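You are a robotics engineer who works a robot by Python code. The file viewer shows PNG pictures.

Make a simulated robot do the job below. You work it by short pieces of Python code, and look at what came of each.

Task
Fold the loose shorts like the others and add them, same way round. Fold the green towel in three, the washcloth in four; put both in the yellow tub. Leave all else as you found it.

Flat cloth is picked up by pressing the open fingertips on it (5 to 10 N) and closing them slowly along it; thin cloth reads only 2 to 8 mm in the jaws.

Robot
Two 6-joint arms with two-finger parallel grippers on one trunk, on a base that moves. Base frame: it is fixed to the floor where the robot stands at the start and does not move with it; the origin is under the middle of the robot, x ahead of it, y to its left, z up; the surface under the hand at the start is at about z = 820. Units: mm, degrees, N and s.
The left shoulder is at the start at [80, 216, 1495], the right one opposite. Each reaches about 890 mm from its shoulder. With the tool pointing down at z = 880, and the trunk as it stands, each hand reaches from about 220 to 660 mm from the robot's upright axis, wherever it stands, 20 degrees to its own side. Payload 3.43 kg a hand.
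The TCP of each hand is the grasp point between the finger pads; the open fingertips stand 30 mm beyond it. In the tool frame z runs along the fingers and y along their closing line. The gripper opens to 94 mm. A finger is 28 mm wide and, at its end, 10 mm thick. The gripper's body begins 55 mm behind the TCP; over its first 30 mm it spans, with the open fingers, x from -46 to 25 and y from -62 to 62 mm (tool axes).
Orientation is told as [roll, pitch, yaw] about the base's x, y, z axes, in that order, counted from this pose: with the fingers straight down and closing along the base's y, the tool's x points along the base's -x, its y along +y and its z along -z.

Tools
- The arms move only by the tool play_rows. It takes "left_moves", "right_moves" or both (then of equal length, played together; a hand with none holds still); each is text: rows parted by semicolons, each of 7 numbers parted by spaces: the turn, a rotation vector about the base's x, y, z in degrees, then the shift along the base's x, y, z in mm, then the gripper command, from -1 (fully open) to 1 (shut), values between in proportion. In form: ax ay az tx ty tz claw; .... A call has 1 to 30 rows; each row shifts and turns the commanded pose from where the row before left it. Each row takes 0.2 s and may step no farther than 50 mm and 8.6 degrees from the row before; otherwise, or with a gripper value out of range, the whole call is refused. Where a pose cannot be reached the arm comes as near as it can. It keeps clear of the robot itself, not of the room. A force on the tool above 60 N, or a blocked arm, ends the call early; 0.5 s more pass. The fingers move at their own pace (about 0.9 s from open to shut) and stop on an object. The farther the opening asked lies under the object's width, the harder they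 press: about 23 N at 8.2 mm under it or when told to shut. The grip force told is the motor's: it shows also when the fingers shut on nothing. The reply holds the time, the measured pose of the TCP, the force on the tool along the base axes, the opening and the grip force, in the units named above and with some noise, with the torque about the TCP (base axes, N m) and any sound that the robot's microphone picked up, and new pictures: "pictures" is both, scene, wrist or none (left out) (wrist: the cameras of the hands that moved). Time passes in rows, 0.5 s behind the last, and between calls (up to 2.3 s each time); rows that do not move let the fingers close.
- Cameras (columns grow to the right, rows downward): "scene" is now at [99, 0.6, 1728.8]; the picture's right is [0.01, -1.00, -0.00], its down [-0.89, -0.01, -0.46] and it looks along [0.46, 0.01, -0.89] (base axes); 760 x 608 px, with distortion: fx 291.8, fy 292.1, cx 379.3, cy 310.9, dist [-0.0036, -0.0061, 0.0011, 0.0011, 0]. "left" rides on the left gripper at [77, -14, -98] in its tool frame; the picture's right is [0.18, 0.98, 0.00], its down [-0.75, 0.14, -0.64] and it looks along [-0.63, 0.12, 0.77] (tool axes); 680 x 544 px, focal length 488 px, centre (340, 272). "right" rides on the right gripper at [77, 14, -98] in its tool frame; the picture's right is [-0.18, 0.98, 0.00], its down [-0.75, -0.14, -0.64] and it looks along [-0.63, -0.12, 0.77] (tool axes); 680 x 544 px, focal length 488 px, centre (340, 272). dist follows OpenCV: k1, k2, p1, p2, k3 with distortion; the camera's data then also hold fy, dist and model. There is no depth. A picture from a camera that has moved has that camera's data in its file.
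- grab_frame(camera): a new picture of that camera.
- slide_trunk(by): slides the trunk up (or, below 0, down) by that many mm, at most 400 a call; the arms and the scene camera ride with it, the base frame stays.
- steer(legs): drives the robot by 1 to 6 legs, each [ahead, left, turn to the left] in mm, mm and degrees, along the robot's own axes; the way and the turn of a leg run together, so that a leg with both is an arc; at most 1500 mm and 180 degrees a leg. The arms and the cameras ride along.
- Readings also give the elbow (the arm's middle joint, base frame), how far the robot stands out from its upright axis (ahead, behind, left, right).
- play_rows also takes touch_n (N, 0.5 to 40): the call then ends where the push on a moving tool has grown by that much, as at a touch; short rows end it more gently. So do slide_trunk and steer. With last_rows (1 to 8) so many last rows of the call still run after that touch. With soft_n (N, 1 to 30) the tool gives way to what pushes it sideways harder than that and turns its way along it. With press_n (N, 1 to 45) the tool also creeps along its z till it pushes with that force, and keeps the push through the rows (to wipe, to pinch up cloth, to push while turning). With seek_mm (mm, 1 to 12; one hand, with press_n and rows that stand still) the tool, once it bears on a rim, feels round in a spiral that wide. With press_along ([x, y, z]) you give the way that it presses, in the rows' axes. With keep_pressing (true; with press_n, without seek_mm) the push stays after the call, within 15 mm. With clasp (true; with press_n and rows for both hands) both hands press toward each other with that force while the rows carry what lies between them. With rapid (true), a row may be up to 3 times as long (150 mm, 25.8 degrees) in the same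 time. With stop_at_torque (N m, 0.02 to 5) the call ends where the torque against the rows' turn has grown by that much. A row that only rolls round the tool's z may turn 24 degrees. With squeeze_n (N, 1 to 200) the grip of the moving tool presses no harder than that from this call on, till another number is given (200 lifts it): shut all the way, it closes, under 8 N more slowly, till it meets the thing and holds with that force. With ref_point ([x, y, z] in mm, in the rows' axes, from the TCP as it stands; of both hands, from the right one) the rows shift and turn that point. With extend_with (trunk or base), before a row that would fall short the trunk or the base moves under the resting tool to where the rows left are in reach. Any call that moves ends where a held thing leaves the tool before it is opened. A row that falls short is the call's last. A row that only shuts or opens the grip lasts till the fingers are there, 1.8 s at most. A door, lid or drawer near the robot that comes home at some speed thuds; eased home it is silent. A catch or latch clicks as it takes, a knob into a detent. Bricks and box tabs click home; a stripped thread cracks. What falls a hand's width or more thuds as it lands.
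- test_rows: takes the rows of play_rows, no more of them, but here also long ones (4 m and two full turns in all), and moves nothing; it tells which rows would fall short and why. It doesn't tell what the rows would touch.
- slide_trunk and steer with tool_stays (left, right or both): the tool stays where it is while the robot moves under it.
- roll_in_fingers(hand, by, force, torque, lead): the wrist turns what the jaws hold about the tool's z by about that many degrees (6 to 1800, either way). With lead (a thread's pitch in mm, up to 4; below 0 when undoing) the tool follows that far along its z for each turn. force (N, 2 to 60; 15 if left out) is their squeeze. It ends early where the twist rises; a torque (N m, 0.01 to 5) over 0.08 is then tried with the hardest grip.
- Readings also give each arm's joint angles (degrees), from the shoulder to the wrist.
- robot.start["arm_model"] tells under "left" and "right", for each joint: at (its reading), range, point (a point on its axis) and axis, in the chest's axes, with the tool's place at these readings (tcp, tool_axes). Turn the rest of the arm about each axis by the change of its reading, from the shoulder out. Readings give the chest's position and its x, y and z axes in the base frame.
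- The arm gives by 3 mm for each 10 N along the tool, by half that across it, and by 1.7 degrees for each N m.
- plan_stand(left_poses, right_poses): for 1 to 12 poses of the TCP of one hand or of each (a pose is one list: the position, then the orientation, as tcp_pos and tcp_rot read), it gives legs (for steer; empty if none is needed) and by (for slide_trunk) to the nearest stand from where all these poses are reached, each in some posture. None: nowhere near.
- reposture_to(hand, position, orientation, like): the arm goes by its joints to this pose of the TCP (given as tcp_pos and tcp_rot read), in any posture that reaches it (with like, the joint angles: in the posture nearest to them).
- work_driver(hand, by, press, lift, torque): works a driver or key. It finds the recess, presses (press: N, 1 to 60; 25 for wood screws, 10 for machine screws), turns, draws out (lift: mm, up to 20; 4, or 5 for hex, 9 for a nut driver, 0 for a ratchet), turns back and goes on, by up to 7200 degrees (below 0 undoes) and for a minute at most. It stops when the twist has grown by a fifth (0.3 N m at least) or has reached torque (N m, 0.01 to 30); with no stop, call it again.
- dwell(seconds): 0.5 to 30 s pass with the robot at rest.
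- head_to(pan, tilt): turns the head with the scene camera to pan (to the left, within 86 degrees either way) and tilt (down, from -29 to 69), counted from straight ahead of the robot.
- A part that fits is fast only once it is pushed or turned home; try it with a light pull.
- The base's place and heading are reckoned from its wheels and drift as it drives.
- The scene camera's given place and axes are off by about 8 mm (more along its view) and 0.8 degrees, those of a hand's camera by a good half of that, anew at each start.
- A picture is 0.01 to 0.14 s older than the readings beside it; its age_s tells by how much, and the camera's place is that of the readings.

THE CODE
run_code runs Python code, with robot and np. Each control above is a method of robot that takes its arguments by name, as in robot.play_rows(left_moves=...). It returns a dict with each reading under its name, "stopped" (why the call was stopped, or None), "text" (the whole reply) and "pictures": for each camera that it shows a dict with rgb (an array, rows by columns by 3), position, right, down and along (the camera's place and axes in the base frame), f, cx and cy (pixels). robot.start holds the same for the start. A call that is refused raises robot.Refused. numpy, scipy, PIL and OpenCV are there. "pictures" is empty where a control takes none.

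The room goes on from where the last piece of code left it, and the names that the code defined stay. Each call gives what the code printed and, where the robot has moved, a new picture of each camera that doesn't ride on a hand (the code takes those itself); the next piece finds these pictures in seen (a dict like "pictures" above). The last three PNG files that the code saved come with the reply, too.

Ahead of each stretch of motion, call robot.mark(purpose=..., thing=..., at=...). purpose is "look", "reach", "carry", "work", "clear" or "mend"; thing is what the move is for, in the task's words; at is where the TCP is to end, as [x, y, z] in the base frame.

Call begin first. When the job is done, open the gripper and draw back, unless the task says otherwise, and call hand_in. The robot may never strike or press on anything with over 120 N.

Request:
begin()

```text
The code runs in /workdir/runs/start0.
t: 0.0
left_tcp_pos: [454.3, 77.0, 1037.7]
left_tcp_rot: [0.0, 0.0, 0.0]
left_ft_force: [0.0, 0.0, 0.0]
left_wrist_torque: [0.0, 0.0, 0.0]
left_finger_gap: 94.1
left_grip_force: 0.0
left_joint angles: [-20.3, 9.3, 0.0, 105.5, 0.0, -114.7, 20.4]
left_elbow: [169.0, 183.0, 1144.0]
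right_tcp_pos: [475.5, -348.1, 957.2]
right_tcp_rot: [0.0, 0.0, 0.0]
right_ft_force: [0.0, 0.0, 0.0]
right_wrist_torque: [0.0, 0.0, 0.0]
right_finger_gap: 94.1
right_grip_force: 0.1
right_joint angles: [18.5, 9.7, 0.0, 90.2, 0.0, -99.9, -18.5]
right_elbow: [173.0, -247.0, 1144.0]
trunk travel left (down, up): [-827.0, 13.0]
robot x, y, heading: [0.7, -3.2, -0.0]
stands out: [520.0, 330.0, 300.0, 410.0]
chest position: [0.3, -0.1, 1495.2]
chest axes: [[1.0, 0.0, -0.0002], [0.0, 1.0, 0.0001], [0.0002, -0.0001, 1.0]]
head pan, tilt: [0.6, 62.4]
at 0 s; pictures: scene
```

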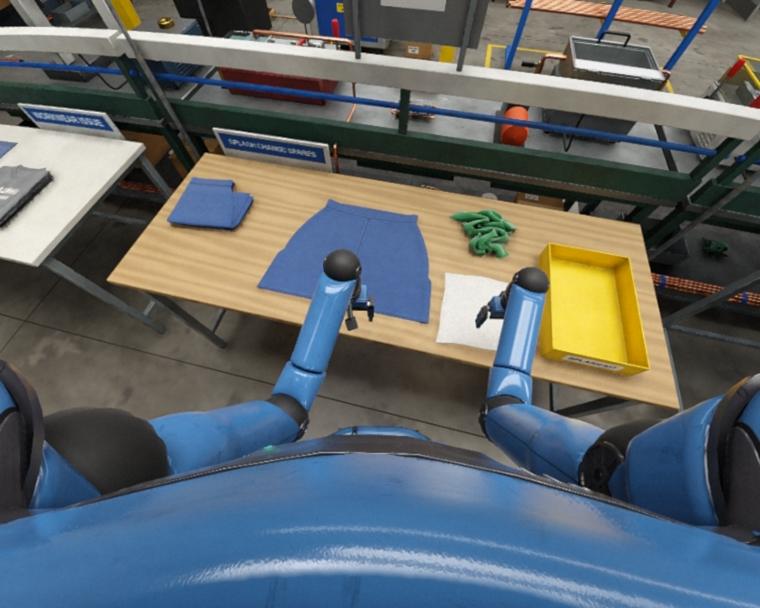

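```python
import numpy as np, cv2
from PIL import Image
print(robot.start.keys())
print(robot.start['text'] if 'text' in robot.start else '')
print(robot.start['arm_model'])
p=robot.start['pictures']['scene']
print({k:v for k,v in p.items() if k!='rgb'})
def save(rgb,name,box=None,s=1):
    im=Image.fromarray(rgb)
    if box: im=im.crop(box)
    if s!=1: im=im.resize((int(im.width*s),int(im.height*s)),Image.LANCZOS)
    im.save(name)
save(p['rgb'],'a.png',(90,120,450,360),4)
save(p['rgb'],'b.png',(400,170,700,420),4)
r=robot.grab_frame(camera='left')
print(r.keys(), r['pictures'].keys())
L=r['pictures']['left']; R=robot.grab_frame(camera='right')['pictures']['right']
save(np.hstack([L['rgb'],R['rgb']]),'c.png')
print({k:v for k,v in L.items() if k!='rgb'})
```

```text
dict_keys(['stopped', 'text', 't', 'left_tcp_pos', 'left_tcp_rot', 'left_ft_force', 'left_wrist_torque', 'left_finger_gap', 'left_grip_force', 'left_joint angles', 'left_elbow', 'right_tcp_pos', 'right_tcp_rot', 'right_ft_force', 'right_wrist_torque', 'right_finger_gap', 'right_grip_force', 'right_joint angles', 'right_elbow', 'trunk travel left (down, up)', 'robot x, y, heading', 'stands out', 'chest position', 'chest axes', 'head pan, tilt', 'pictures', 'arm_model'])
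t: 0.0
left_tcp_pos: [454.3, 77.0, 1037.7]
left_tcp_rot: [0.0, 0.0, 0.0]
left_ft_force: [0.0, 0.0, 0.0]
left_wrist_torque: [0.0, 0.0, 0.0]
left_finger_gap: 94.1
left_grip_force: 0.0
left_joint angles: [-20.3, 9.3, 0.0, 105.5, 0.0, -114.7, 20.4]
left_elbow: [169.0, 183.0, 1144.0]
right_tcp_pos: [475.5, -348.1, 957.2]
right_tcp_rot: [0.0, 0.0, 0.0]
right_ft_force: [0.0, 0.0, 0.0]
right_wrist_torque: [0.0, 0.0, 0.0]
right_finger_gap: 94.1
right_grip_force: 0.1
right_joint angles: [18.5, 9.7, 0.0, 90.2, 0.0, -99.9, -18.5]
right_elbow: [173.0, -247.0, 1144.0]
trunk travel left (down, up): [-827.0, 13.0]
robot x, y, heading: [0.7, -3.2, -0.0]
stands out: [520.0, 330.0, 300.0, 410.0]
chest position: [0.3, -0.1, 1495.2]
chest axes: [[1.0, 0.0, -0.0002], [0.0, 1.0, 0.0001], [0.0002, -0.0001, 1.0]]
head pan, tilt: [0.6, 62.4]
{'left': {'at': [-20.33, 9.27, 0.0, 105.47, 0.0, -114.7, 20.36], 'range': [[-107.0, 107.0], [-66.0, 124.0], [0.0, 0.0], [2.0, 147.0], [-164.0, 164.0], [-115.0, 115.0], [-172.0, 172.0]], 'point': [[79.7, 215.7, 102.1], [79.7, 215.7, 0.2], [96.2, 209.6, -107.1], [168.8, 182.7, -351.5], [269.9, 145.3, -342.6], [453.7, 77.1, -252.1], [453.8, 77.1, -322.1]], 'axis': [[-0.0002, 0.0001, 1.0], [-0.3474, -0.9377, 0.0], [0.0, 0.0, 0.0], [-0.3474, -0.9377, 0.0], [-0.8515, 0.3155, -0.4187], [-0.3474, -0.9377, 0.0], [-0.0009, 0.0003, 1.0]], 'slides': [False, False, False, False, False, False, False], 'tcp': [453.9, 77.1, -457.1], 'tool_axes': [[-1.0, -0.0005, -0.0009], [-0.0005, 1.0, -0.0003], [0.0009, -0.0003, -1.0]]}, 'right': {'at': [18.53, 9.71, 0.0, 90.18, 0.02, -99.88, -18.5], 'range': [[-107.0, 107.0], [-66.0, 124.0], [0.0, 0.0], [2.0, 147.0], [-164.0, 164.0], [-115.0, 115.0], [-172.0, 172.0]], 'point': [[79.7, -215.5, 102.1], [79.7, -215.6, 0.2], [97.1, -221.4, -106.9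], [172.3, -246.6, -350.7], [273.3, -280.4, -369.7], [475.0, -348.0, -332.6], [475.0, -348.0, -402.6]], 'axis': [[0.0002, -0.0001, -1.0], [-0.3178, -0.9482, 0.0], [0.0, 0.0, 0.0], [-0.3178, -0.9482, 0.0], [0.934, -0.3131, 0.172], [-0.3177, -0.9482, -0.0004], [0.0005, 0.0003, -1.0]], 'slides': [False, False, False, False, False, False, False], 'tcp': [475.1, -348.0, -537.6], 'tool_axes': [[-1.0, 0.0005, -0.0005], [0.0005, 1.0, 0.0003], [0.0005, 0.0003, -1.0]]}}
{'position': array([9.9000e+01, 6.0000e-01, 1.7288e+03]), 'right': array([ 1.120e-02, -9.999e-01, -1.000e-04]), 'down': array([-0.8865, -0.0099, -0.4627]), 'along': array([ 0.4626,  0.0052, -0.8865]), 'f': 291.8, 'cx': 379.3, 'cy': 310.9, 'fy': 292.1, 'dist': array([-0.0036, -0.0061,  0.0011,  0.0011,  0.    ]), 'model': 'radial', 'age_s': 0.034}
dict_keys(['stopped', 'text', 'taken', 'pictures']) dict_keys(['left'])
{'position': array([ 377.2,   62.3, 1135.1]), 'right': array([-1.834e-01,  9.830e-01,  9.000e-04]), 'down': array([0.7534, 0.14  , 0.6424]), 'along': array([ 0.6314,  0.1185, -0.7663]), 'f': 488.5, 'cx': 340.0, 'cy': 272.0, 'age_s': 0.042}
at 0 s; pictures: a.png, b.png, c.png
```

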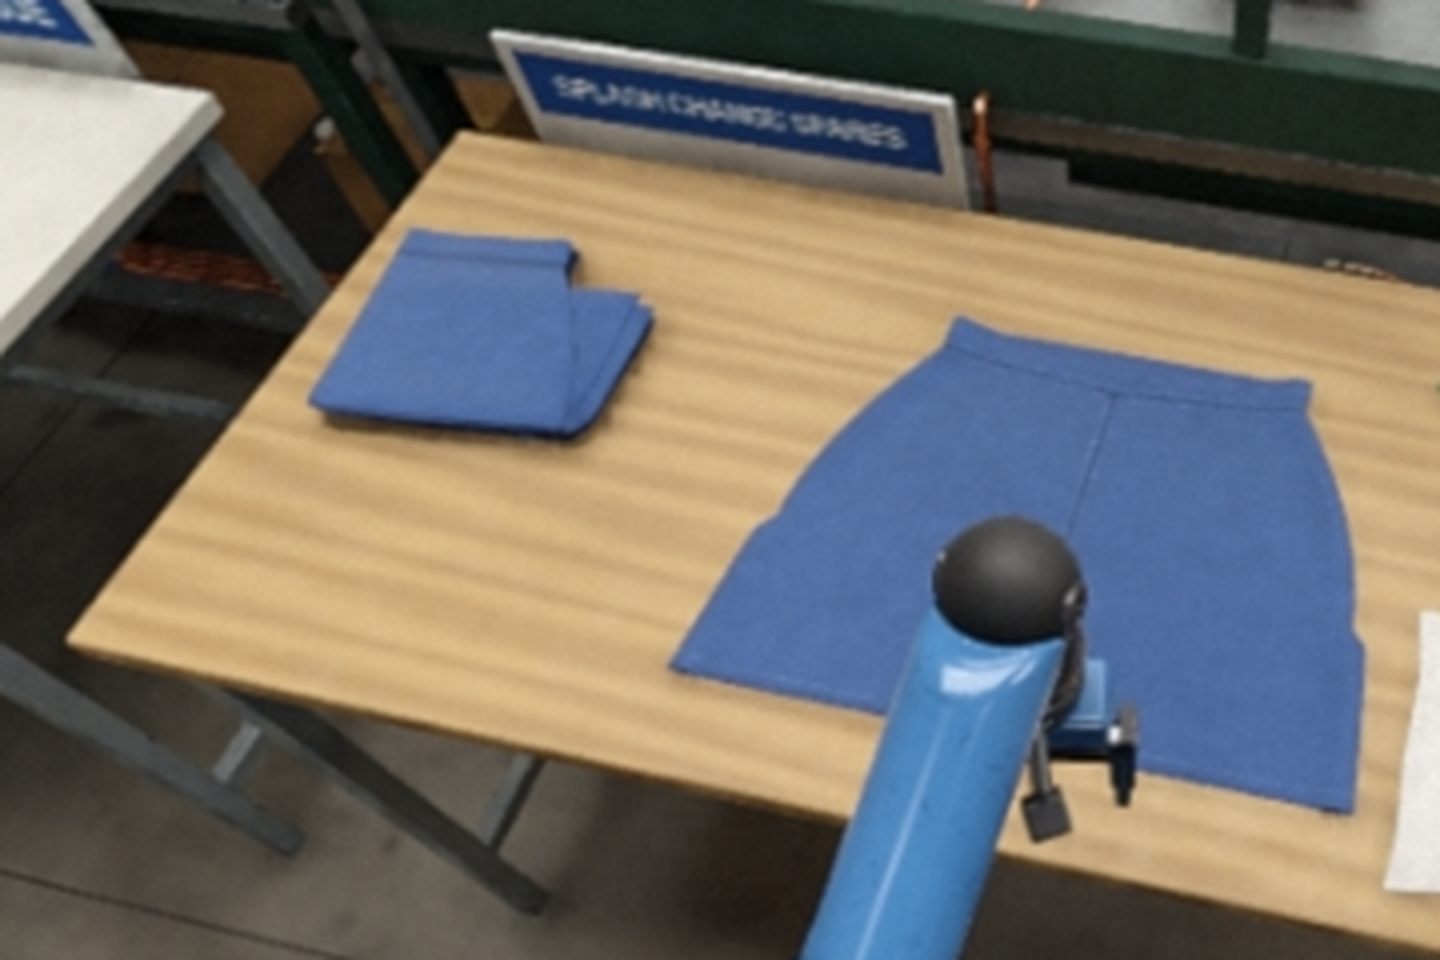

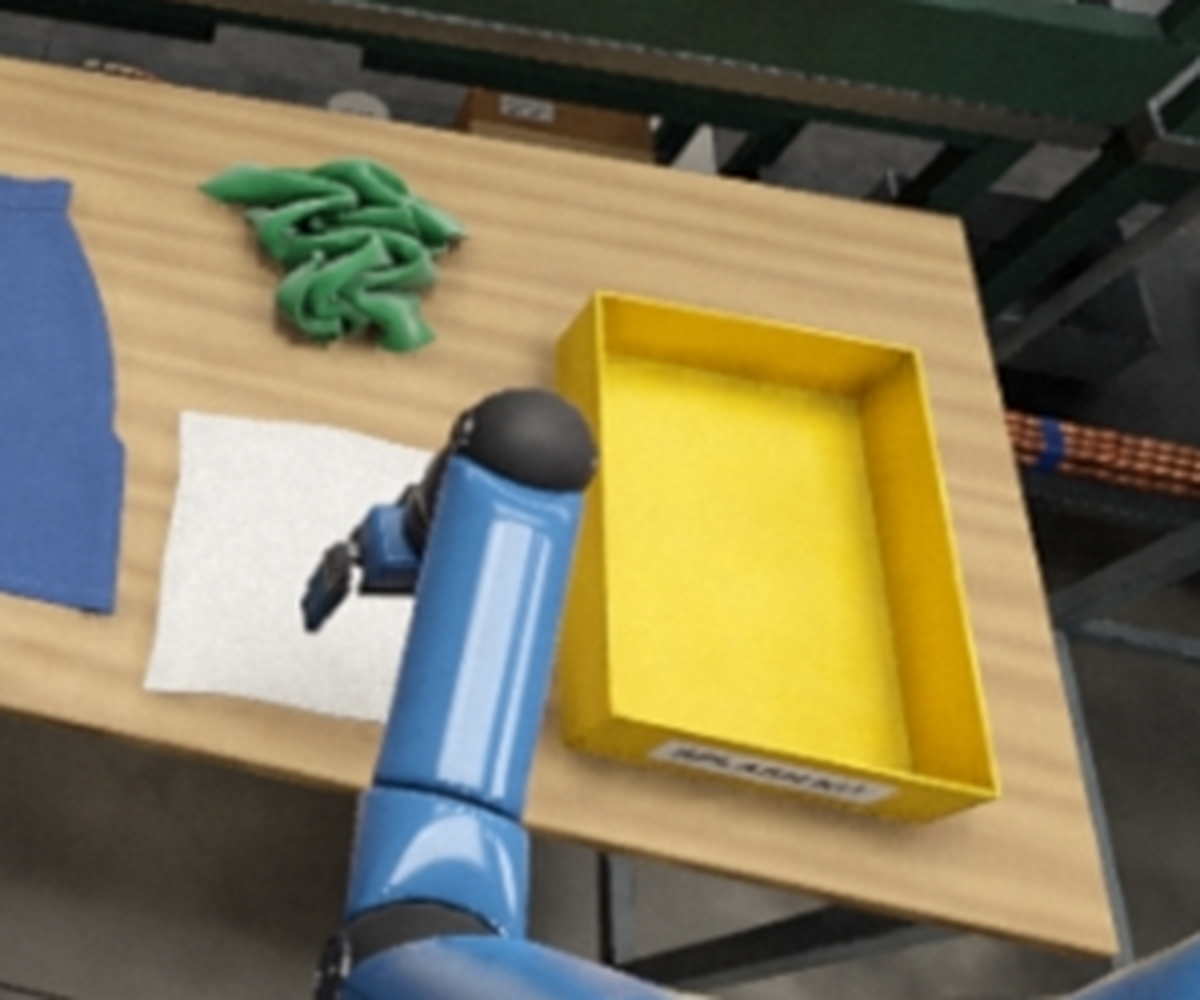

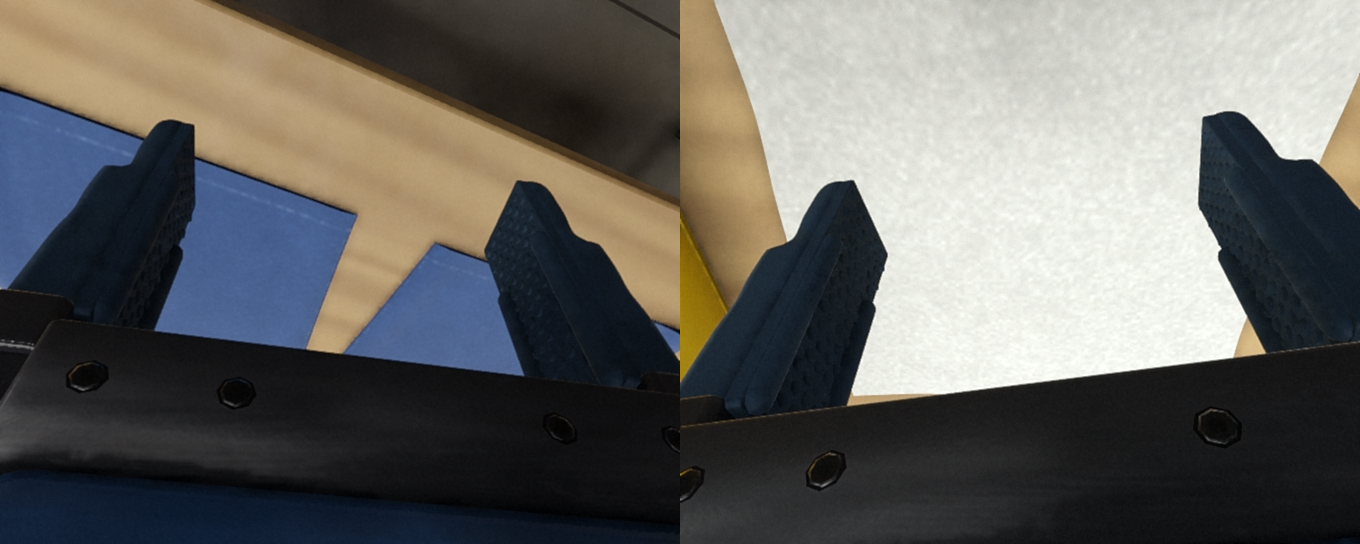

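```python
def proj(p,X):
    X=np.atleast_2d(np.array(X,float))-np.array(p['position'])
    x=X@np.array(p['right']); y=X@np.array(p['down']); z=X@np.array(p['along'])
    z=np.where(z<1,1e-3,z)
    a=x/z;b=y/z
    if 'dist' in p:
        k1,k2,p1,p2,k3=p['dist']; r2=np.minimum(a*a+b*b,6)
        k=1+k1*r2+k2*r2*r2+k3*r2**3
        a,b=a*k+2*p1*a*b+p2*(r2+2*a*a), b*k+p1*(r2+2*b*b)+2*p2*a*b
    return np.stack([a*p['f']+p['cx'],b*p.get('fy',p['f'])+p['cy']],1)
def ray(p,u,v):
    K=np.array([[p['f'],0,p['cx']],[0,p.get('fy',p['f']),p['cy']],[0,0,1]])
    a,b=cv2.undistortPoints(np.array([[[u,v]]],float),K,np.array(p.get('dist',np.zeros(5)),float))[0,0]
    return a*np.array(p['right'])+b*np.array(p['down'])+np.array(p['along'])
def bp(p,u,v,z=820):
    d=ray(p,u,v); o=np.array(p['position']); return o+d*(z-o[2])/d[2]
def top(p,name,x0,x1,y0,y1,z=820,s=1.0,step=100,T=None,pts=None):
    # up = +x, left=+y ; T maps local (x,y)->base
    H=int((x1-x0)*s);W=int((y1-y0)*s)
    xs=x1-np.arange(H)/s; ys=y1-np.arange(W)/s
    X,Y=np.meshgrid(xs,ys,indexing='ij')
    P=np.stack([X.ravel(),Y.ravel(),np.full(X.size,z)],1)
    if T is not None: P=T(P)
    uv=proj(p,P).reshape(H,W,2).astype(np.float32)
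    im=cv2.remap(p['rgb'],uv[...,0],uv[...,1],cv2.INTER_CUBIC)
    im=np.ascontiguousarray(im)
    if step:
        ov=im.copy()
        for x in range(int(np.ceil(x0/step))*step,int(x1)+1,step):
            r=int((x1-x)*s); cv2.line(ov,(0,r),(W,r),(255,255,255),1)
        for y in range(int(np.ceil(y0/step))*step,int(y1)+1,step):
            c=int((y1-y)*s); cv2.line(ov,(c,0),(c,H),(255,255,255),1)
        im=cv2.addWeighted(ov,.3,im,.7,0)
        for x in range(int(np.ceil(x0/step))*step,int(x1)+1,step):
            cv2.putText(im,str(x),(2,int((x1-x)*s)-2),0,.45,(255,0,0),1,cv2.LINE_AA)
        for y in range(int(np.ceil(y0/step))*step,int(y1)+1,step):
            cv2.putText(im,str(y),(int((y1-y)*s)+2,14),0,.45,(255,0,0),1,cv2.LINE_AA)
    if pts is not None:
        for q in pts: cv2.circle(im,(int((y1-q[1])*s),int((x1-q[0])*s)),4,(255,0,0),1,cv2.LINE_AA)
    if name: Image.fromarray(im).save(name)
    return im
p0=p
top(p,'a.png',100,1400,-1000,1200,s=.8)
for n,uv in dict(tNL=(107,281),tFL=(206,152.5),tFR=(640,224),tNR=(680,409)).items(): print(n,bp(p,*uv))
```

```text
tNL [ 689.5849589  1031.02830016  820.        ]
tFL [1449.2716322   875.54840348  820.        ]
tFR [  997.54557732 -1081.78062489   820.        ]
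tNR [ 251.22295643 -903.53904513  820.        ]
at 0 s; pictures: a.png
```

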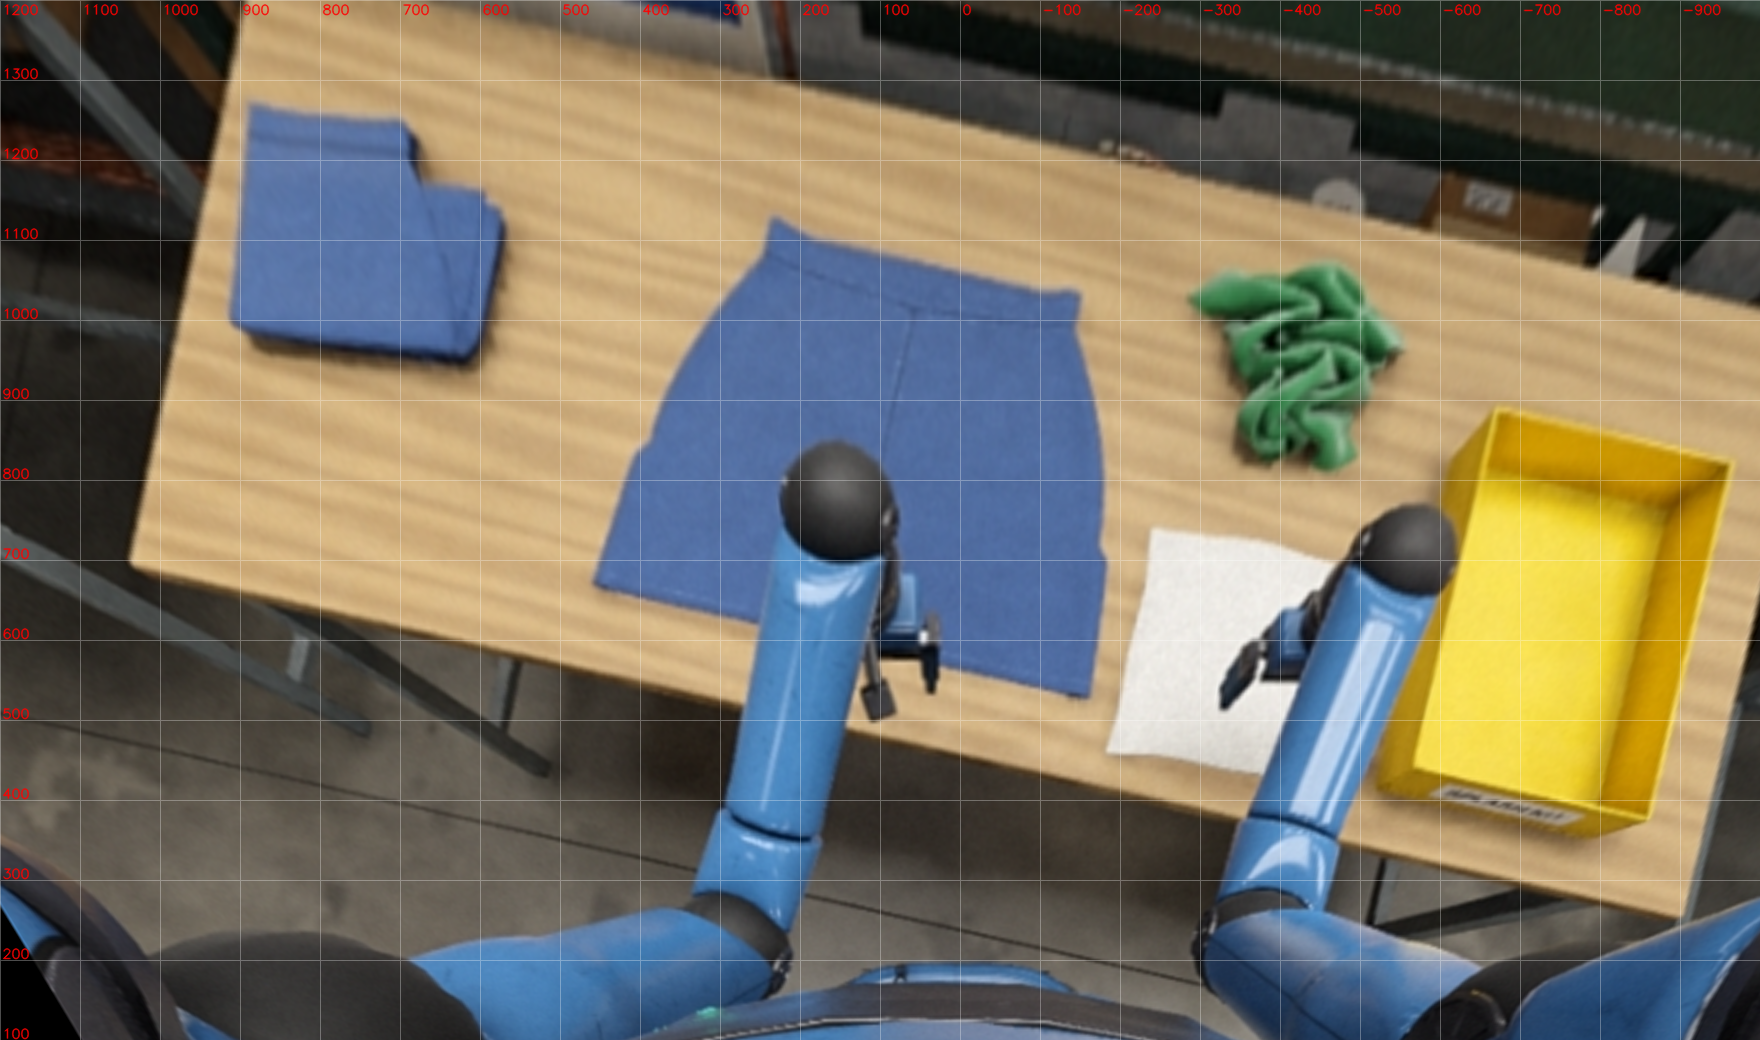

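```python
import time,datetime
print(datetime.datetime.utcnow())
def avg(cam='scene',n=6):
    fs=[robot.grab_frame(camera=cam)['pictures'][cam] for i in range(n)]
    q=dict(fs[-1]); q['rgb']=np.mean([f['rgb'].astype(float) for f in fs],0).round().astype(np.uint8); return q
p=avg()
save(p['rgb'],'a.png',(155,165,270,245),11)
save(p['rgb'],'b.png',(440,195,530,270),12)
save(p['rgb'],'c.png',(0,90,160,280),5)
for poses in ([[1080,200,850,0,0,0]],[[1080,200,850,0,-25,0]],[[1200,800,880,0,0,0]],[[1050,-400,850,0,0,0]],[[900,100,850,0,0,0]]):
    try: print(poses, robot.plan_stand(left_poses=poses)['text'])
    except Exception as e: print(e)
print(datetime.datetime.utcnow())
```

```text
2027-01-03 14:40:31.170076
[[1080, 200, 850, 0, 0, 0]] legs: [[375.0, 300.0, 0.0], [0.0, 0.0, -30.0]]
by: -300.0
[[1080, 200, 850, 0, -25, 0]] legs: [[300.0, 0.0, 0.0], [0.0, 0.0, -30.0]]
by: -300.0
[[1200, 800, 880, 0, 0, 0]] legs: [[450.0, 750.0, 0.0], [0.0, 0.0, -60.0]]
by: -200.0
[[1050, -400, 850, 0, 0, 0]] legs: [[225.0, -300.0, 0.0], [0.0, 0.0, -60.0]]
by: -300.0
[[900, 100, 850, 0, 0, 0]] legs: [[300.0, 0.0, 0.0], [0.0, 0.0, -15.0]]
by: -200.0
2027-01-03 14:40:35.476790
at 0 s; pictures: scene, a.png, b.png, c.png
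```

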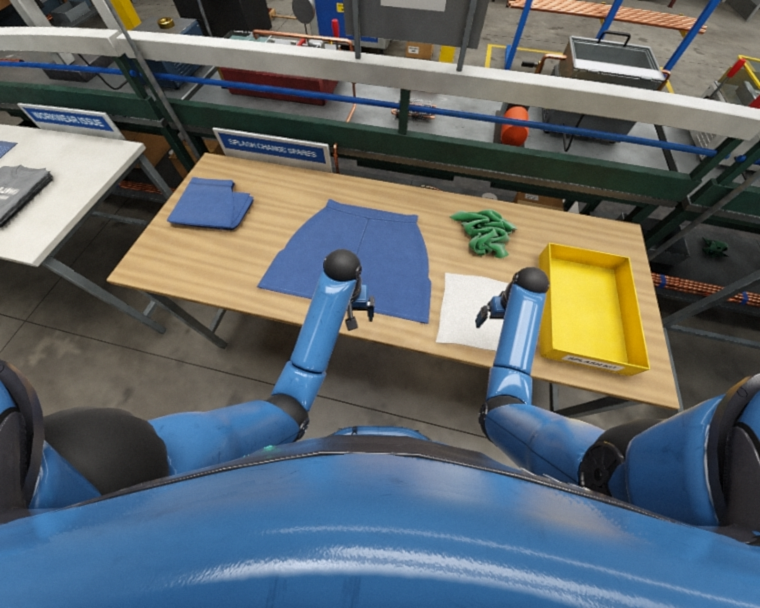

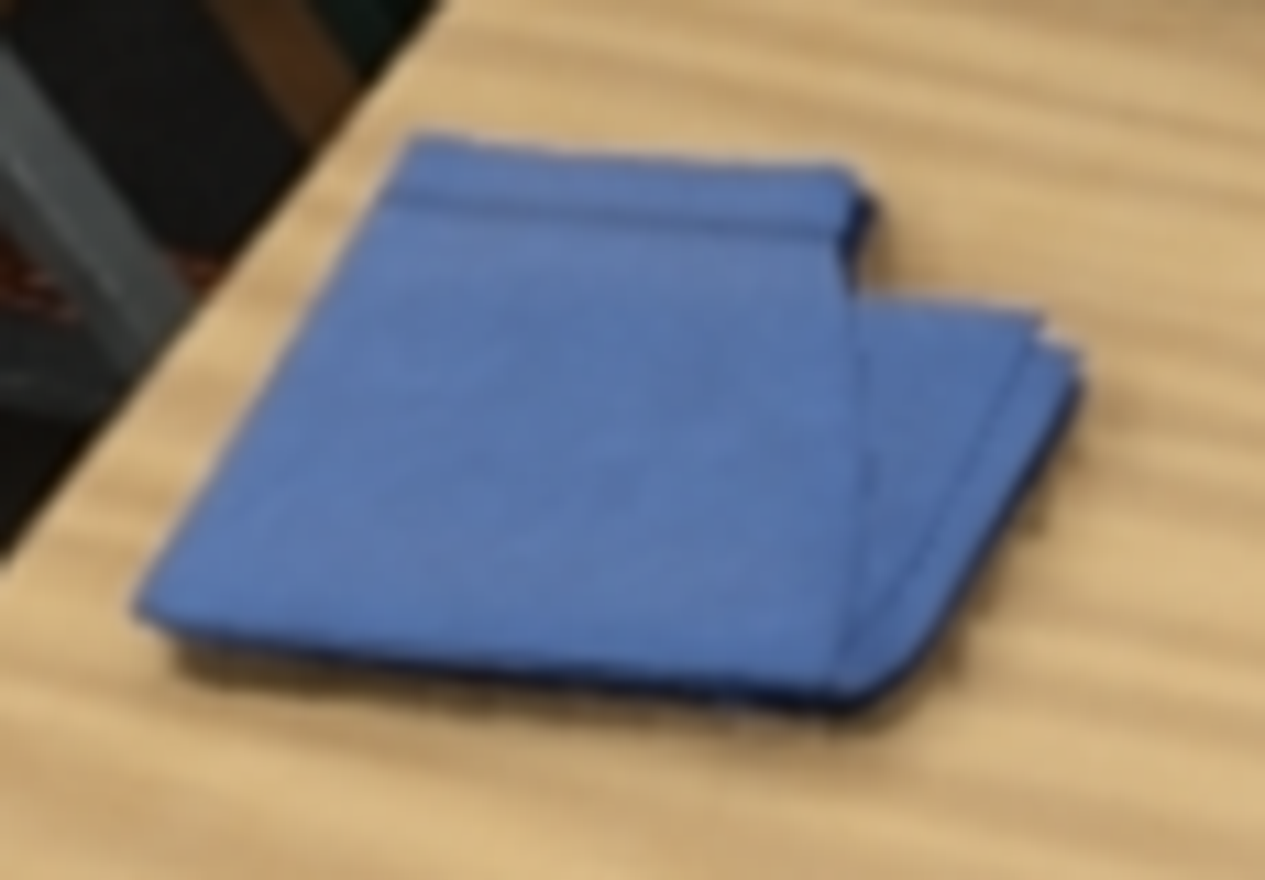

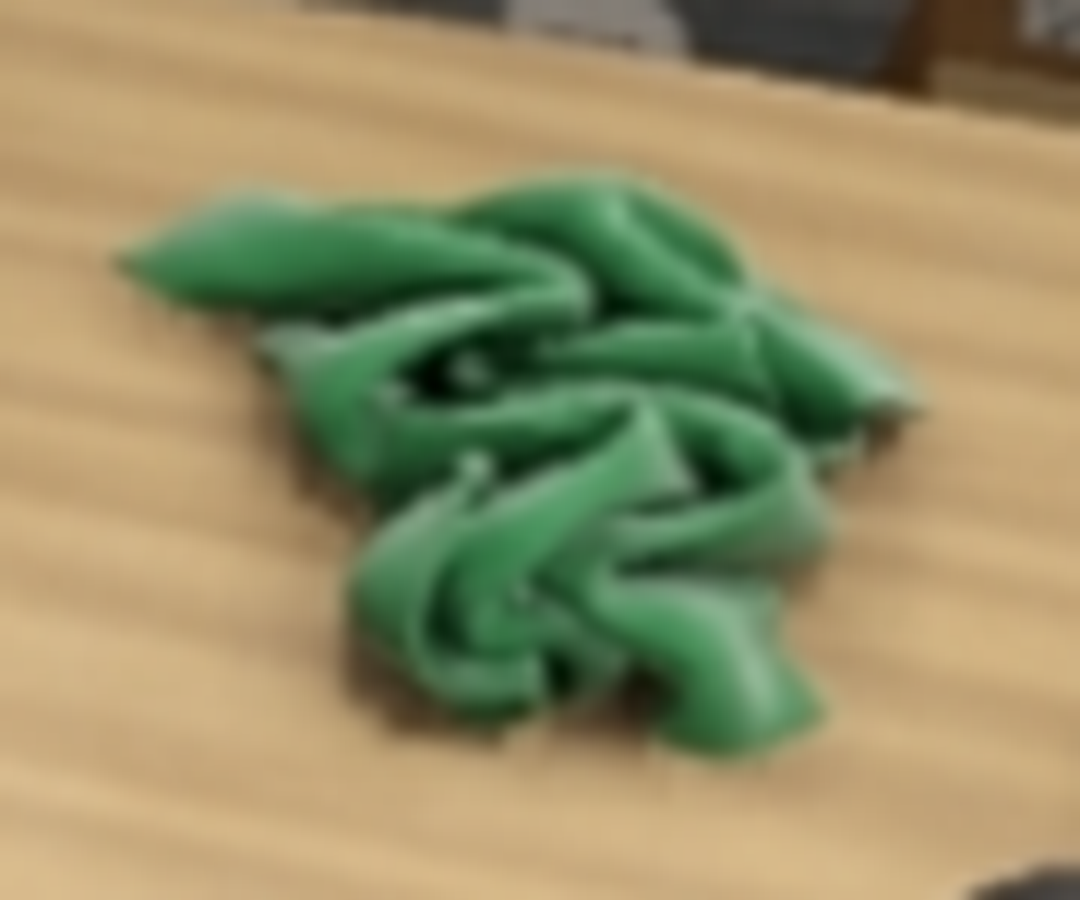

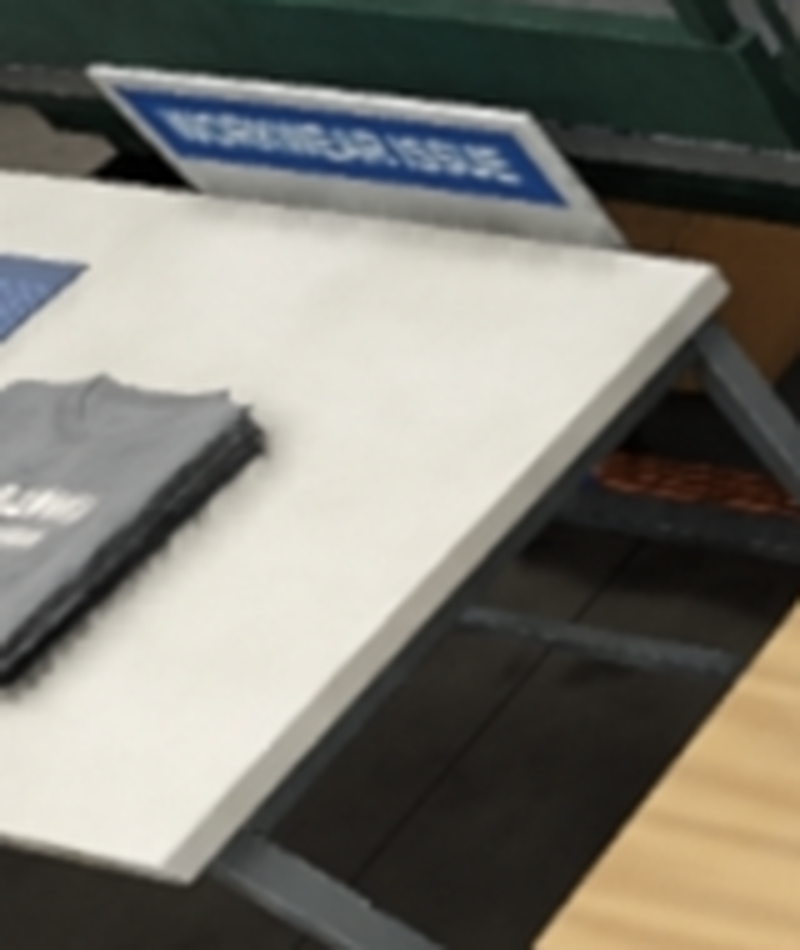

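```python
A=np.array([689.6,1031.0]);B=np.array([251.2,-903.5])
ev=(A-B)/np.linalg.norm(A-B); eu=np.array([ev[1],-ev[0]]); print(eu,ev,np.degrees(np.arctan2(eu[1],eu[0])))
O=B+ev*((np.zeros(2)-B)@ev); print('edge dist',O@eu,O)
for d in (500,550,600,650,700,750,850,1000):
    q=O+eu*d+ev*300
    try:
        r=robot.plan_stand(left_poses=[[q[0],q[1],850,0,0,-13]])
        lg=r.get('legs'); 
        print(d,r['text'].replace('\n',' '), None if not lg else round((O-np.array(lg[0][:2]))@eu))
    except Exception as e: print(e)
print(r.keys())
print(robot.test_rows(left_moves='0 0 0 300 0 -180 -1')['text'])
print([m for m in dir(robot) if not m.startswith('_')])
```

```text
[ 0.97526985 -0.22101747] [0.22101747 0.97526985] -12.768801094899027
edge dist 444.67707265531584 [433.68014111 -98.28140288]
500 legs: [[300.0, 0.0, 0.0], [0.0, 0.0, -30.0]] by: -200.0 152
550 legs: [[300.0, 75.0, 0.0], [0.0, 0.0, -60.0]] by: -200.0 169
600 legs: [[300.0, 75.0, 0.0], [0.0, 0.0, -60.0]] by: -200.0 169
650 legs: [[300.0, 75.0, 0.0], [0.0, 0.0, -60.0]] by: -300.0 169
700 legs: None by: None None
750 legs: None by: None None
850 legs: None by: None None
1000 legs: None by: None None
dict_keys(['stopped', 'text', 'legs', 'by', 'pictures'])
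left hand would fall short: row 1 (row 1: the arm is stretched; short by 132.0 mm and 0.0 degrees; no clear posture reaches the last pose from here; it does with the base 100.0 mm ahead and 0.0 to the left and the trunk moved by -300.0; with extend_with the robot looks for a place from which the rows are in reach)
['Refused', 'start']
at 0 s; pictures: scene
```

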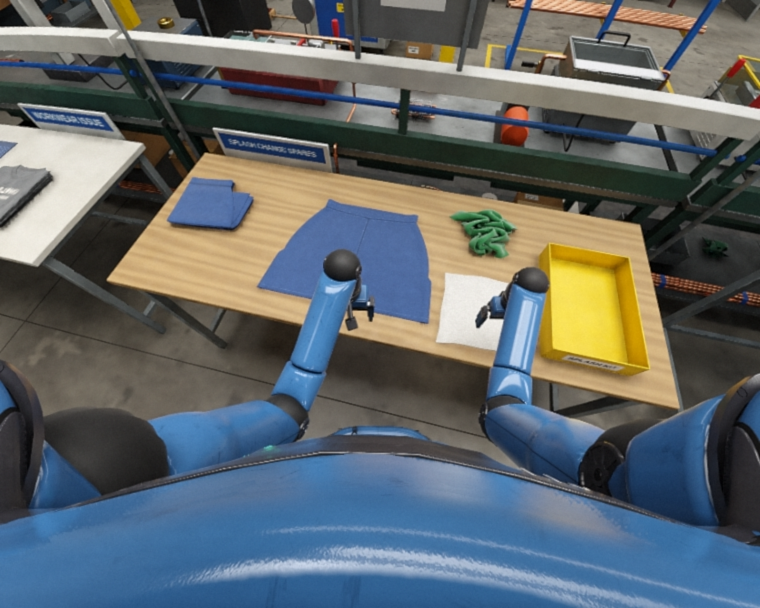

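```python
from scipy.spatial.transform import Rotation as Rot, Slerp
TH=np.degrees(np.arctan2(eu[1],eu[0]))
def Rz(a): return Rot.from_euler('z',a,degrees=True).as_matrix()
def Ry(a): return Rot.from_euler('y',a,degrees=True).as_matrix()
def Rx(a): return Rot.from_euler('x',a,degrees=True).as_matrix()
R0=np.diag([-1.,1,-1])
def rpy2R(r): return Rot.from_euler('xyz',r,degrees=True).as_matrix()@R0
def R2rpy(R): return Rot.from_matrix(R@R0.T).as_euler('xyz',degrees=True)
O3=np.array([O[0],O[1],0.])
def t2b(P): return np.array(P,float)@Rz(TH).T+O3
def b2t(P): return (np.array(P,float)-O3)@Rz(TH)
AM=robot.start['arm_model']
def fk(side,q):
    m=AM[side]; R=np.eye(3); t=np.zeros(3); pts=[]
    for i in range(7):
        pt=np.array(m['point'][i]); pts.append(R@pt+t)
        a=np.array(m['axis'][i])
        if np.linalg.norm(a)<.5: continue
        Ri=Rot.from_rotvec(a/np.linalg.norm(a)*np.radians(q[i]-m['at'][i])).as_matrix()
        t=t+R@(pt-Ri@pt); R=R@Ri
    return R@np.array(m['tcp'])+t, R@np.array(m['tool_axes']).T, pts
L1,L2=364.3,319.7
def ik(side,P,R):
    # chest frame; returns q, margin dict, points
    sg=1 if side=='left' else -1
    S=np.array([79.7,215.6*sg,0.2]); W=P-205*R[:,2]; d=W-S
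    yaw=np.arctan2(d[1],d[0]); h=np.hypot(d[0],d[1]); D=np.linalg.norm(d)
    Dc=min(D,L1+L2-.01); Dc=max(Dc,60)
    a=np.arccos((L1**2+Dc**2-L2**2)/(2*L1*Dc)); b=np.pi-np.arccos((L1**2+L2**2-Dc**2)/(2*L1*L2))
    u=np.arctan2(h,-d[2])-a
    q2=np.degrees(u)-5.85; q3=np.degrees(b)+5.85+6.62
    E=S+L1*np.array([np.sin(u)*np.cos(yaw),np.sin(u)*np.sin(yaw),-np.cos(u)])
    F=Rz(np.degrees(yaw))@Ry(-(q2+q3-90))   # x along forearm
    M=F.T@R@(Ry(-90)@R0).T   # = Rx(-q4) Ry(-q5) Rx(-q6) (left)
    e=Rot.from_matrix(M).as_euler('XYX',degrees=True)  # e[1] in 0..180 -> q5=-e1
    q=np.array([np.degrees(yaw)*sg,q2,0,q3,-e[0]*sg,-e[1],-e[2]*sg])
    mg=min(107-abs(q[0]),q2+66,124-q2,147-q3,115-e[1],164-abs(e[0]),172-abs(e[2]),(682-D)/2)
    return q,mg,dict(S=S,E=E,W=W,P=P,R=R,D=D)
for s in ('left','right'):
    for q in ([10,30,0,70,20,-80,40],[-30,50,0,50,-40,-60,-100]):
        P,R,_=fk(s,q); print(s,q,ik(s,P,R)[0].round(1))
def topt(p,name,u0,u1,v0,v1,z=820,s=1.,step=50,pts=None): return top(p,name,u0,u1,v0,v1,z,s,step,T=t2b,pts=pts)
topt(p,'a.png',-50,800,-150,1250,s=1.2)
# left hand camera view of the crotch
topt(L,'b.png',0,400,100,450,s=2)
```

```text
left [10, 30, 0, 70, 20, -80, 40] [ 10.  30.   0.  70.  20. -80.  40.]
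left [-30, 50, 0, 50, -40, -60, -100] [ -30.   50.    0.   50.  -40.  -60. -100.]
right [10, 30, 0, 70, 20, -80, 40] [ 10.  30.   0.  70.  20. -80.  40.]
right [-30, 50, 0, 50, -40, -60, -100] [ -30.   50.    0.   50.  -40.  -60. -100.]
at 0 s; pictures: a.png, b.png
```

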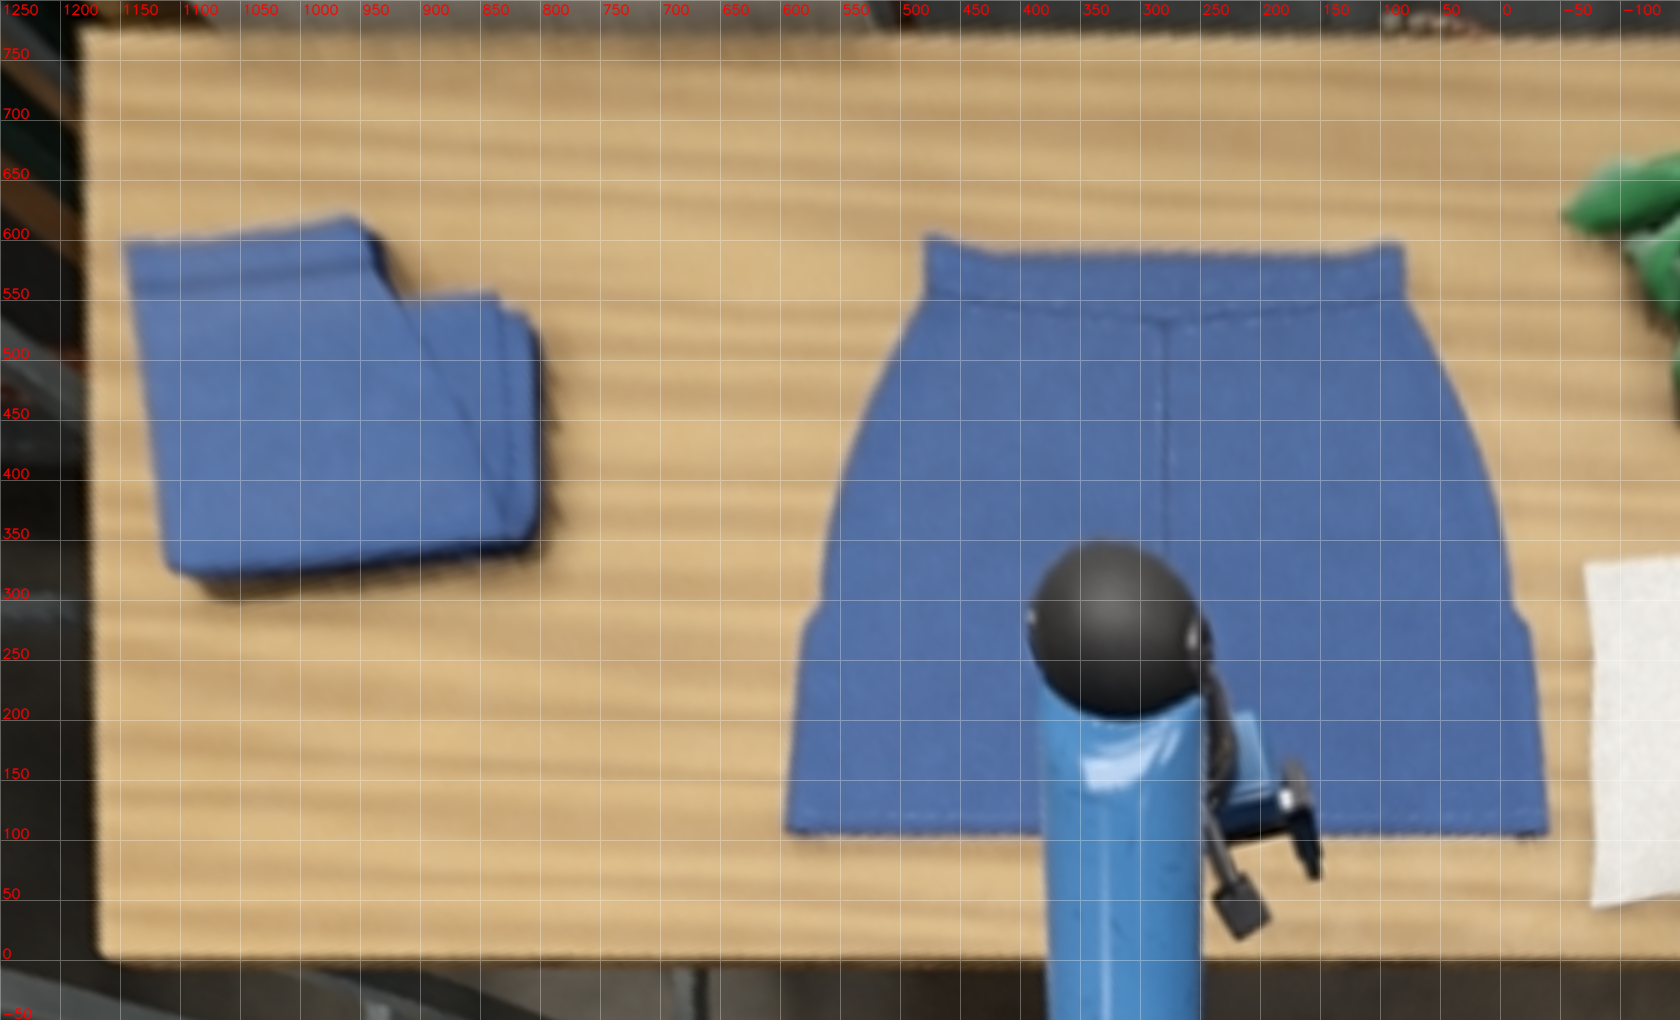

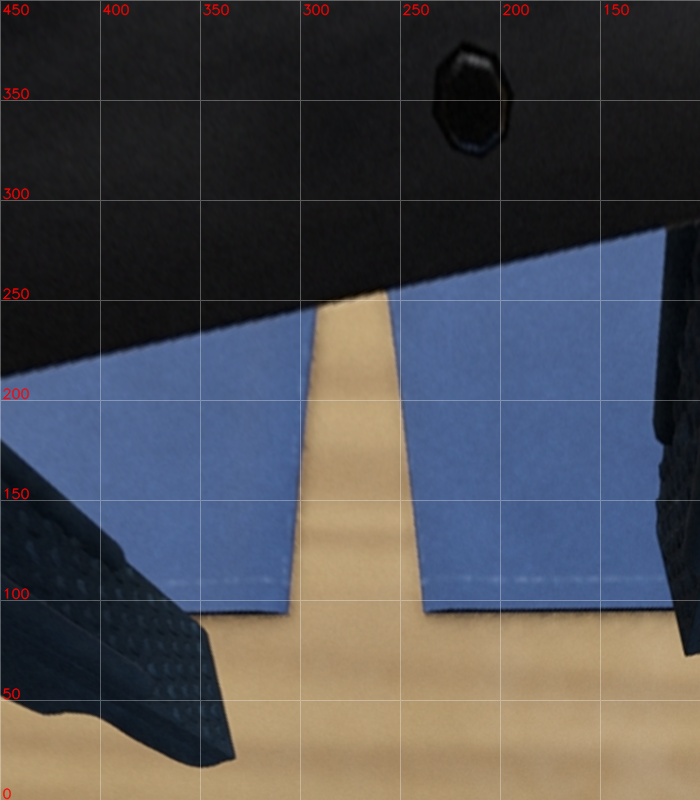

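```python
def segd(a,b,c,d):
    t=np.linspace(0,1,14)[:,None]; P=a+(b-a)*t
    e=d-c; s=np.clip((P-c)@e/max(e@e,1e-9),0,1)[:,None]
    return np.linalg.norm(P-(c+s*e),axis=1).min()
def caps(side,k):
    P,R=k['P'],k['R']; cam=P+R@np.array([77,-14 if side=='left' else 14,-98])
    return [(k['S'],k['E'],55),(k['E'],k['W'],45),(k['W'],P-85*R[:,2],45),(P+R@[-10,-40,-65],P+R@[-10,40,-65],35),(P-55*R[:,2],P+20*R[:,2],25),(cam,cam,30)]
def ori(yaw=0,fwd=0,side=0):
    # table frame: fwd>0 fingers point ahead; side>0 fingers point to the left
    return Rx(side)@Ry(-fwd)@Rz(yaw)@R0
def evalp(st,PL=None,RL=None,PR=None,RR=None,verbose=False):
    # st=(u,v,heading in table frame,shoulder z)
    c=np.array([st[0],st[1],st[3]]); Q=Rz(st[2]); out=[];ks={}
    for s,P,R in (('left',PL,RL),('right',PR,RR)):
        if P is None: continue
        q,m,k=ik(s,(np.array(P,float)-c)@Q,Q.T@R); ks[s]=k; out.append(m)
        E=Q@k['E']+c
        out.append((max(E[2]-820-60,-E[0]-60))/3)
        if verbose: print(s,q.round(0),round(m,1),'elbow',E.round(),'D',round(k['D']))
    if len(ks)==2:
        cl=min(segd(a,b,c_,d)-r-r2 for a,b,r in caps('left',ks['left']) for c_,d,r2 in caps('right',ks['right']))
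        out.append(cl/4)
        if verbose: print('clear',round(cl))
    return min(out)
import itertools
def best_tilt(st,near,far,case,end):
    b=(-99,)
    for fn in (0,15):
      for ff in ((0,15,25) if not end else (0,15,30,45)):
        a=(near,ori(0,fn),far,ori(0,ff)) if case=='A' else (far,ori(0,ff),near,ori(0,fn))
        m=evalp(st,*a)
        if m>b[0]+1: b=(round(m,1),fn,ff)
    return b
for case in 'AB':
  for hd in ((20,35,50) if case=='A' else (-20,-35,-50)):
    for zs in (1300,1360):
        vs=range(-200,850,50)
        s=[v for v in vs if best_tilt((-170,v,hd,zs),[125,555,850],[560,440,850],case,0)[0]>4]
        e=[v for v in vs if best_tilt((-170,v,hd,zs),[125,-10,860],[560,105,860],case,1)[0]>4]
        print(case,hd,zs,'start',s[:1],s[-1:],'end',e[:1],e[-1:])
```

```text
A 20 1300 start [250] [800] end [-100] [300]
A 20 1360 start [300] [800] end [-50] [300]
A 35 1300 start [150] [800] end [-200] [300]
A 35 1360 start [200] [800] end [-150] [250]
A 50 1300 start [100] [800] end [-200] [250]
A 50 1360 start [150] [800] end [-200] [250]
B -20 1300 start [250] [600] end [-200] [300]
B -20 1360 start [250] [550] end [-200] [300]
B -35 1300 start [250] [700] end [-200] [400]
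B -35 1360 start [300] [650] end [-200] [350]
B -50 1300 start [300] [800] end [-200] [500]
B -50 1360 start [300] [750] end [-200] [450]
at 0 s; pictures: none, as the robot has not moved
```

```python
last=robot.start
def cur(side,r=None):
    r=r or last
    return np.array(r[side+'_tcp_pos'],float), rpy2R(r[side+'_tcp_rot'])
def rowstr(P0,R0_,P1,R1,g):
    rv=Rot.from_matrix(R1@R0_.T).as_rotvec(degrees=True); d=P1-P0
    return '%.3f %.3f %.3f %.2f %.2f %.2f %.3f'%(*rv,*d,g)
def test_at(st,Ls,Rs):
    # poses in table frame as seen from a stand st, tested from the present body
    c=np.array([st[0],st[1],st[3]]); Q=Rz(st[2]); C=np.array(last['chest position']); Qc=np.array(last['chest axes']).T
    kw={}
    for s,ps in (('left',Ls),('right',Rs)):
        if not ps: continue
        P,R=cur(s); rows=[]
        for p_,r_ in ps:
            P1=Qc@((np.array(p_,float)-c)@Q)+C; R1=Qc@Q.T@r_
            rows.append(rowstr(P,R,P1,R1,-1)); P,R=P1,R1
        kw[s+'_moves']=';'.join(rows)
    return robot.test_rows(**kw)['text']
def arc(a,b,h,n=6):
    a=np.array(a,float);b=np.array(b,float)
    return [a+(b-a)*(1-np.cos(t))/2+np.array([0,0,h*np.sin(t)]) for t in np.linspace(0,np.pi,n+1)]
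for st in ((-170,200,35,1300),(-170,150,45,1300),(-170,270,20,1300)):
    nr=[(q,ori(0,f)) for q,f in zip(arc([125,555,850],[125,-10,860],120),(0,15,20,20,20,15,0))]
    fr=[(q,ori(0,25)) for q in arc([560,440,850],[560,105,860],100)]
    print(st,[round(evalp(st,*a,*b)) for a,b in zip(nr,fr)])
    evalp(st,*nr[-1],*fr[-1],verbose=True)
    print(test_at(st,nr,fr))
```

```text
(-170, 200, 35, 1300) [-2, 1, -3, -7, -10, -10, -12]
left [ -86.   36.    0.   68.   -0. -103.   51.] 11.5 elbow [ -76.  236. 1027.] D 606
right [ 30.  18.   0.  93.  -2. -86.   4.] 28.9 elbow [165.  81. 966.] D 522
clear -48
left hand would fall short: row 1, 3, 4, 5, 6, 7 (row 1: joint 5 at its end (1 is at the shoulder); short by 24.0 mm and 18.0 degrees; no clear posture reaches the last pose from here; it does with the base -424.0 mm ahead and -424.0 to the left; with extend_with the robot looks for a place from which the rows are in reach)
(-170, 150, 45, 1300) [1, 2, -2, -5, -7, -11, -11]
left [ -88.   32.    0.   74.   -0. -106.   43.] 8.8 elbow [-104.  206. 1012.] D 587
right [ 38.  15.   0.  97.  -3. -87.   6.] 27.6 elbow [168.  69. 960.] D 506
clear -44
left hand would fall short: row 3, 4, 5, 6, 7 (row 3: joint 5 at its end (1 is at the shoulder); short by 20.0 mm and 0.0 degrees; no clear posture reaches the last pose from here; it does with the base -424.0 mm ahead and -424.0 to the left; with extend_with the robot looks for a place from which the rows are in reach)
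(-170, 270, 20, 1300) [-3, 1, -4, -10, -18, -11, -15]
left [-80.  42.   0.  57.  -0. -99.  60.] 16.5 elbow [ -35.  267. 1054.] D 634
right [ 19.  24.   0.  84.  -1. -83.   1.] 32.3 elbow [160.  98. 984.] D 556
clear -59
left hand would fall short: row 1, 2, 3, 4, 5, 6, 7 (row 1: joint 5 at its end (1 is at the shoulder); short by 98.0 mm and 16.0 degrees; no clear posture reaches the last pose from here; it does with the base -212.0 mm ahead and -212.0 to the left; with extend_with the robot looks for a place from which the rows are in reach)
at 0 s; pictures: scene
```

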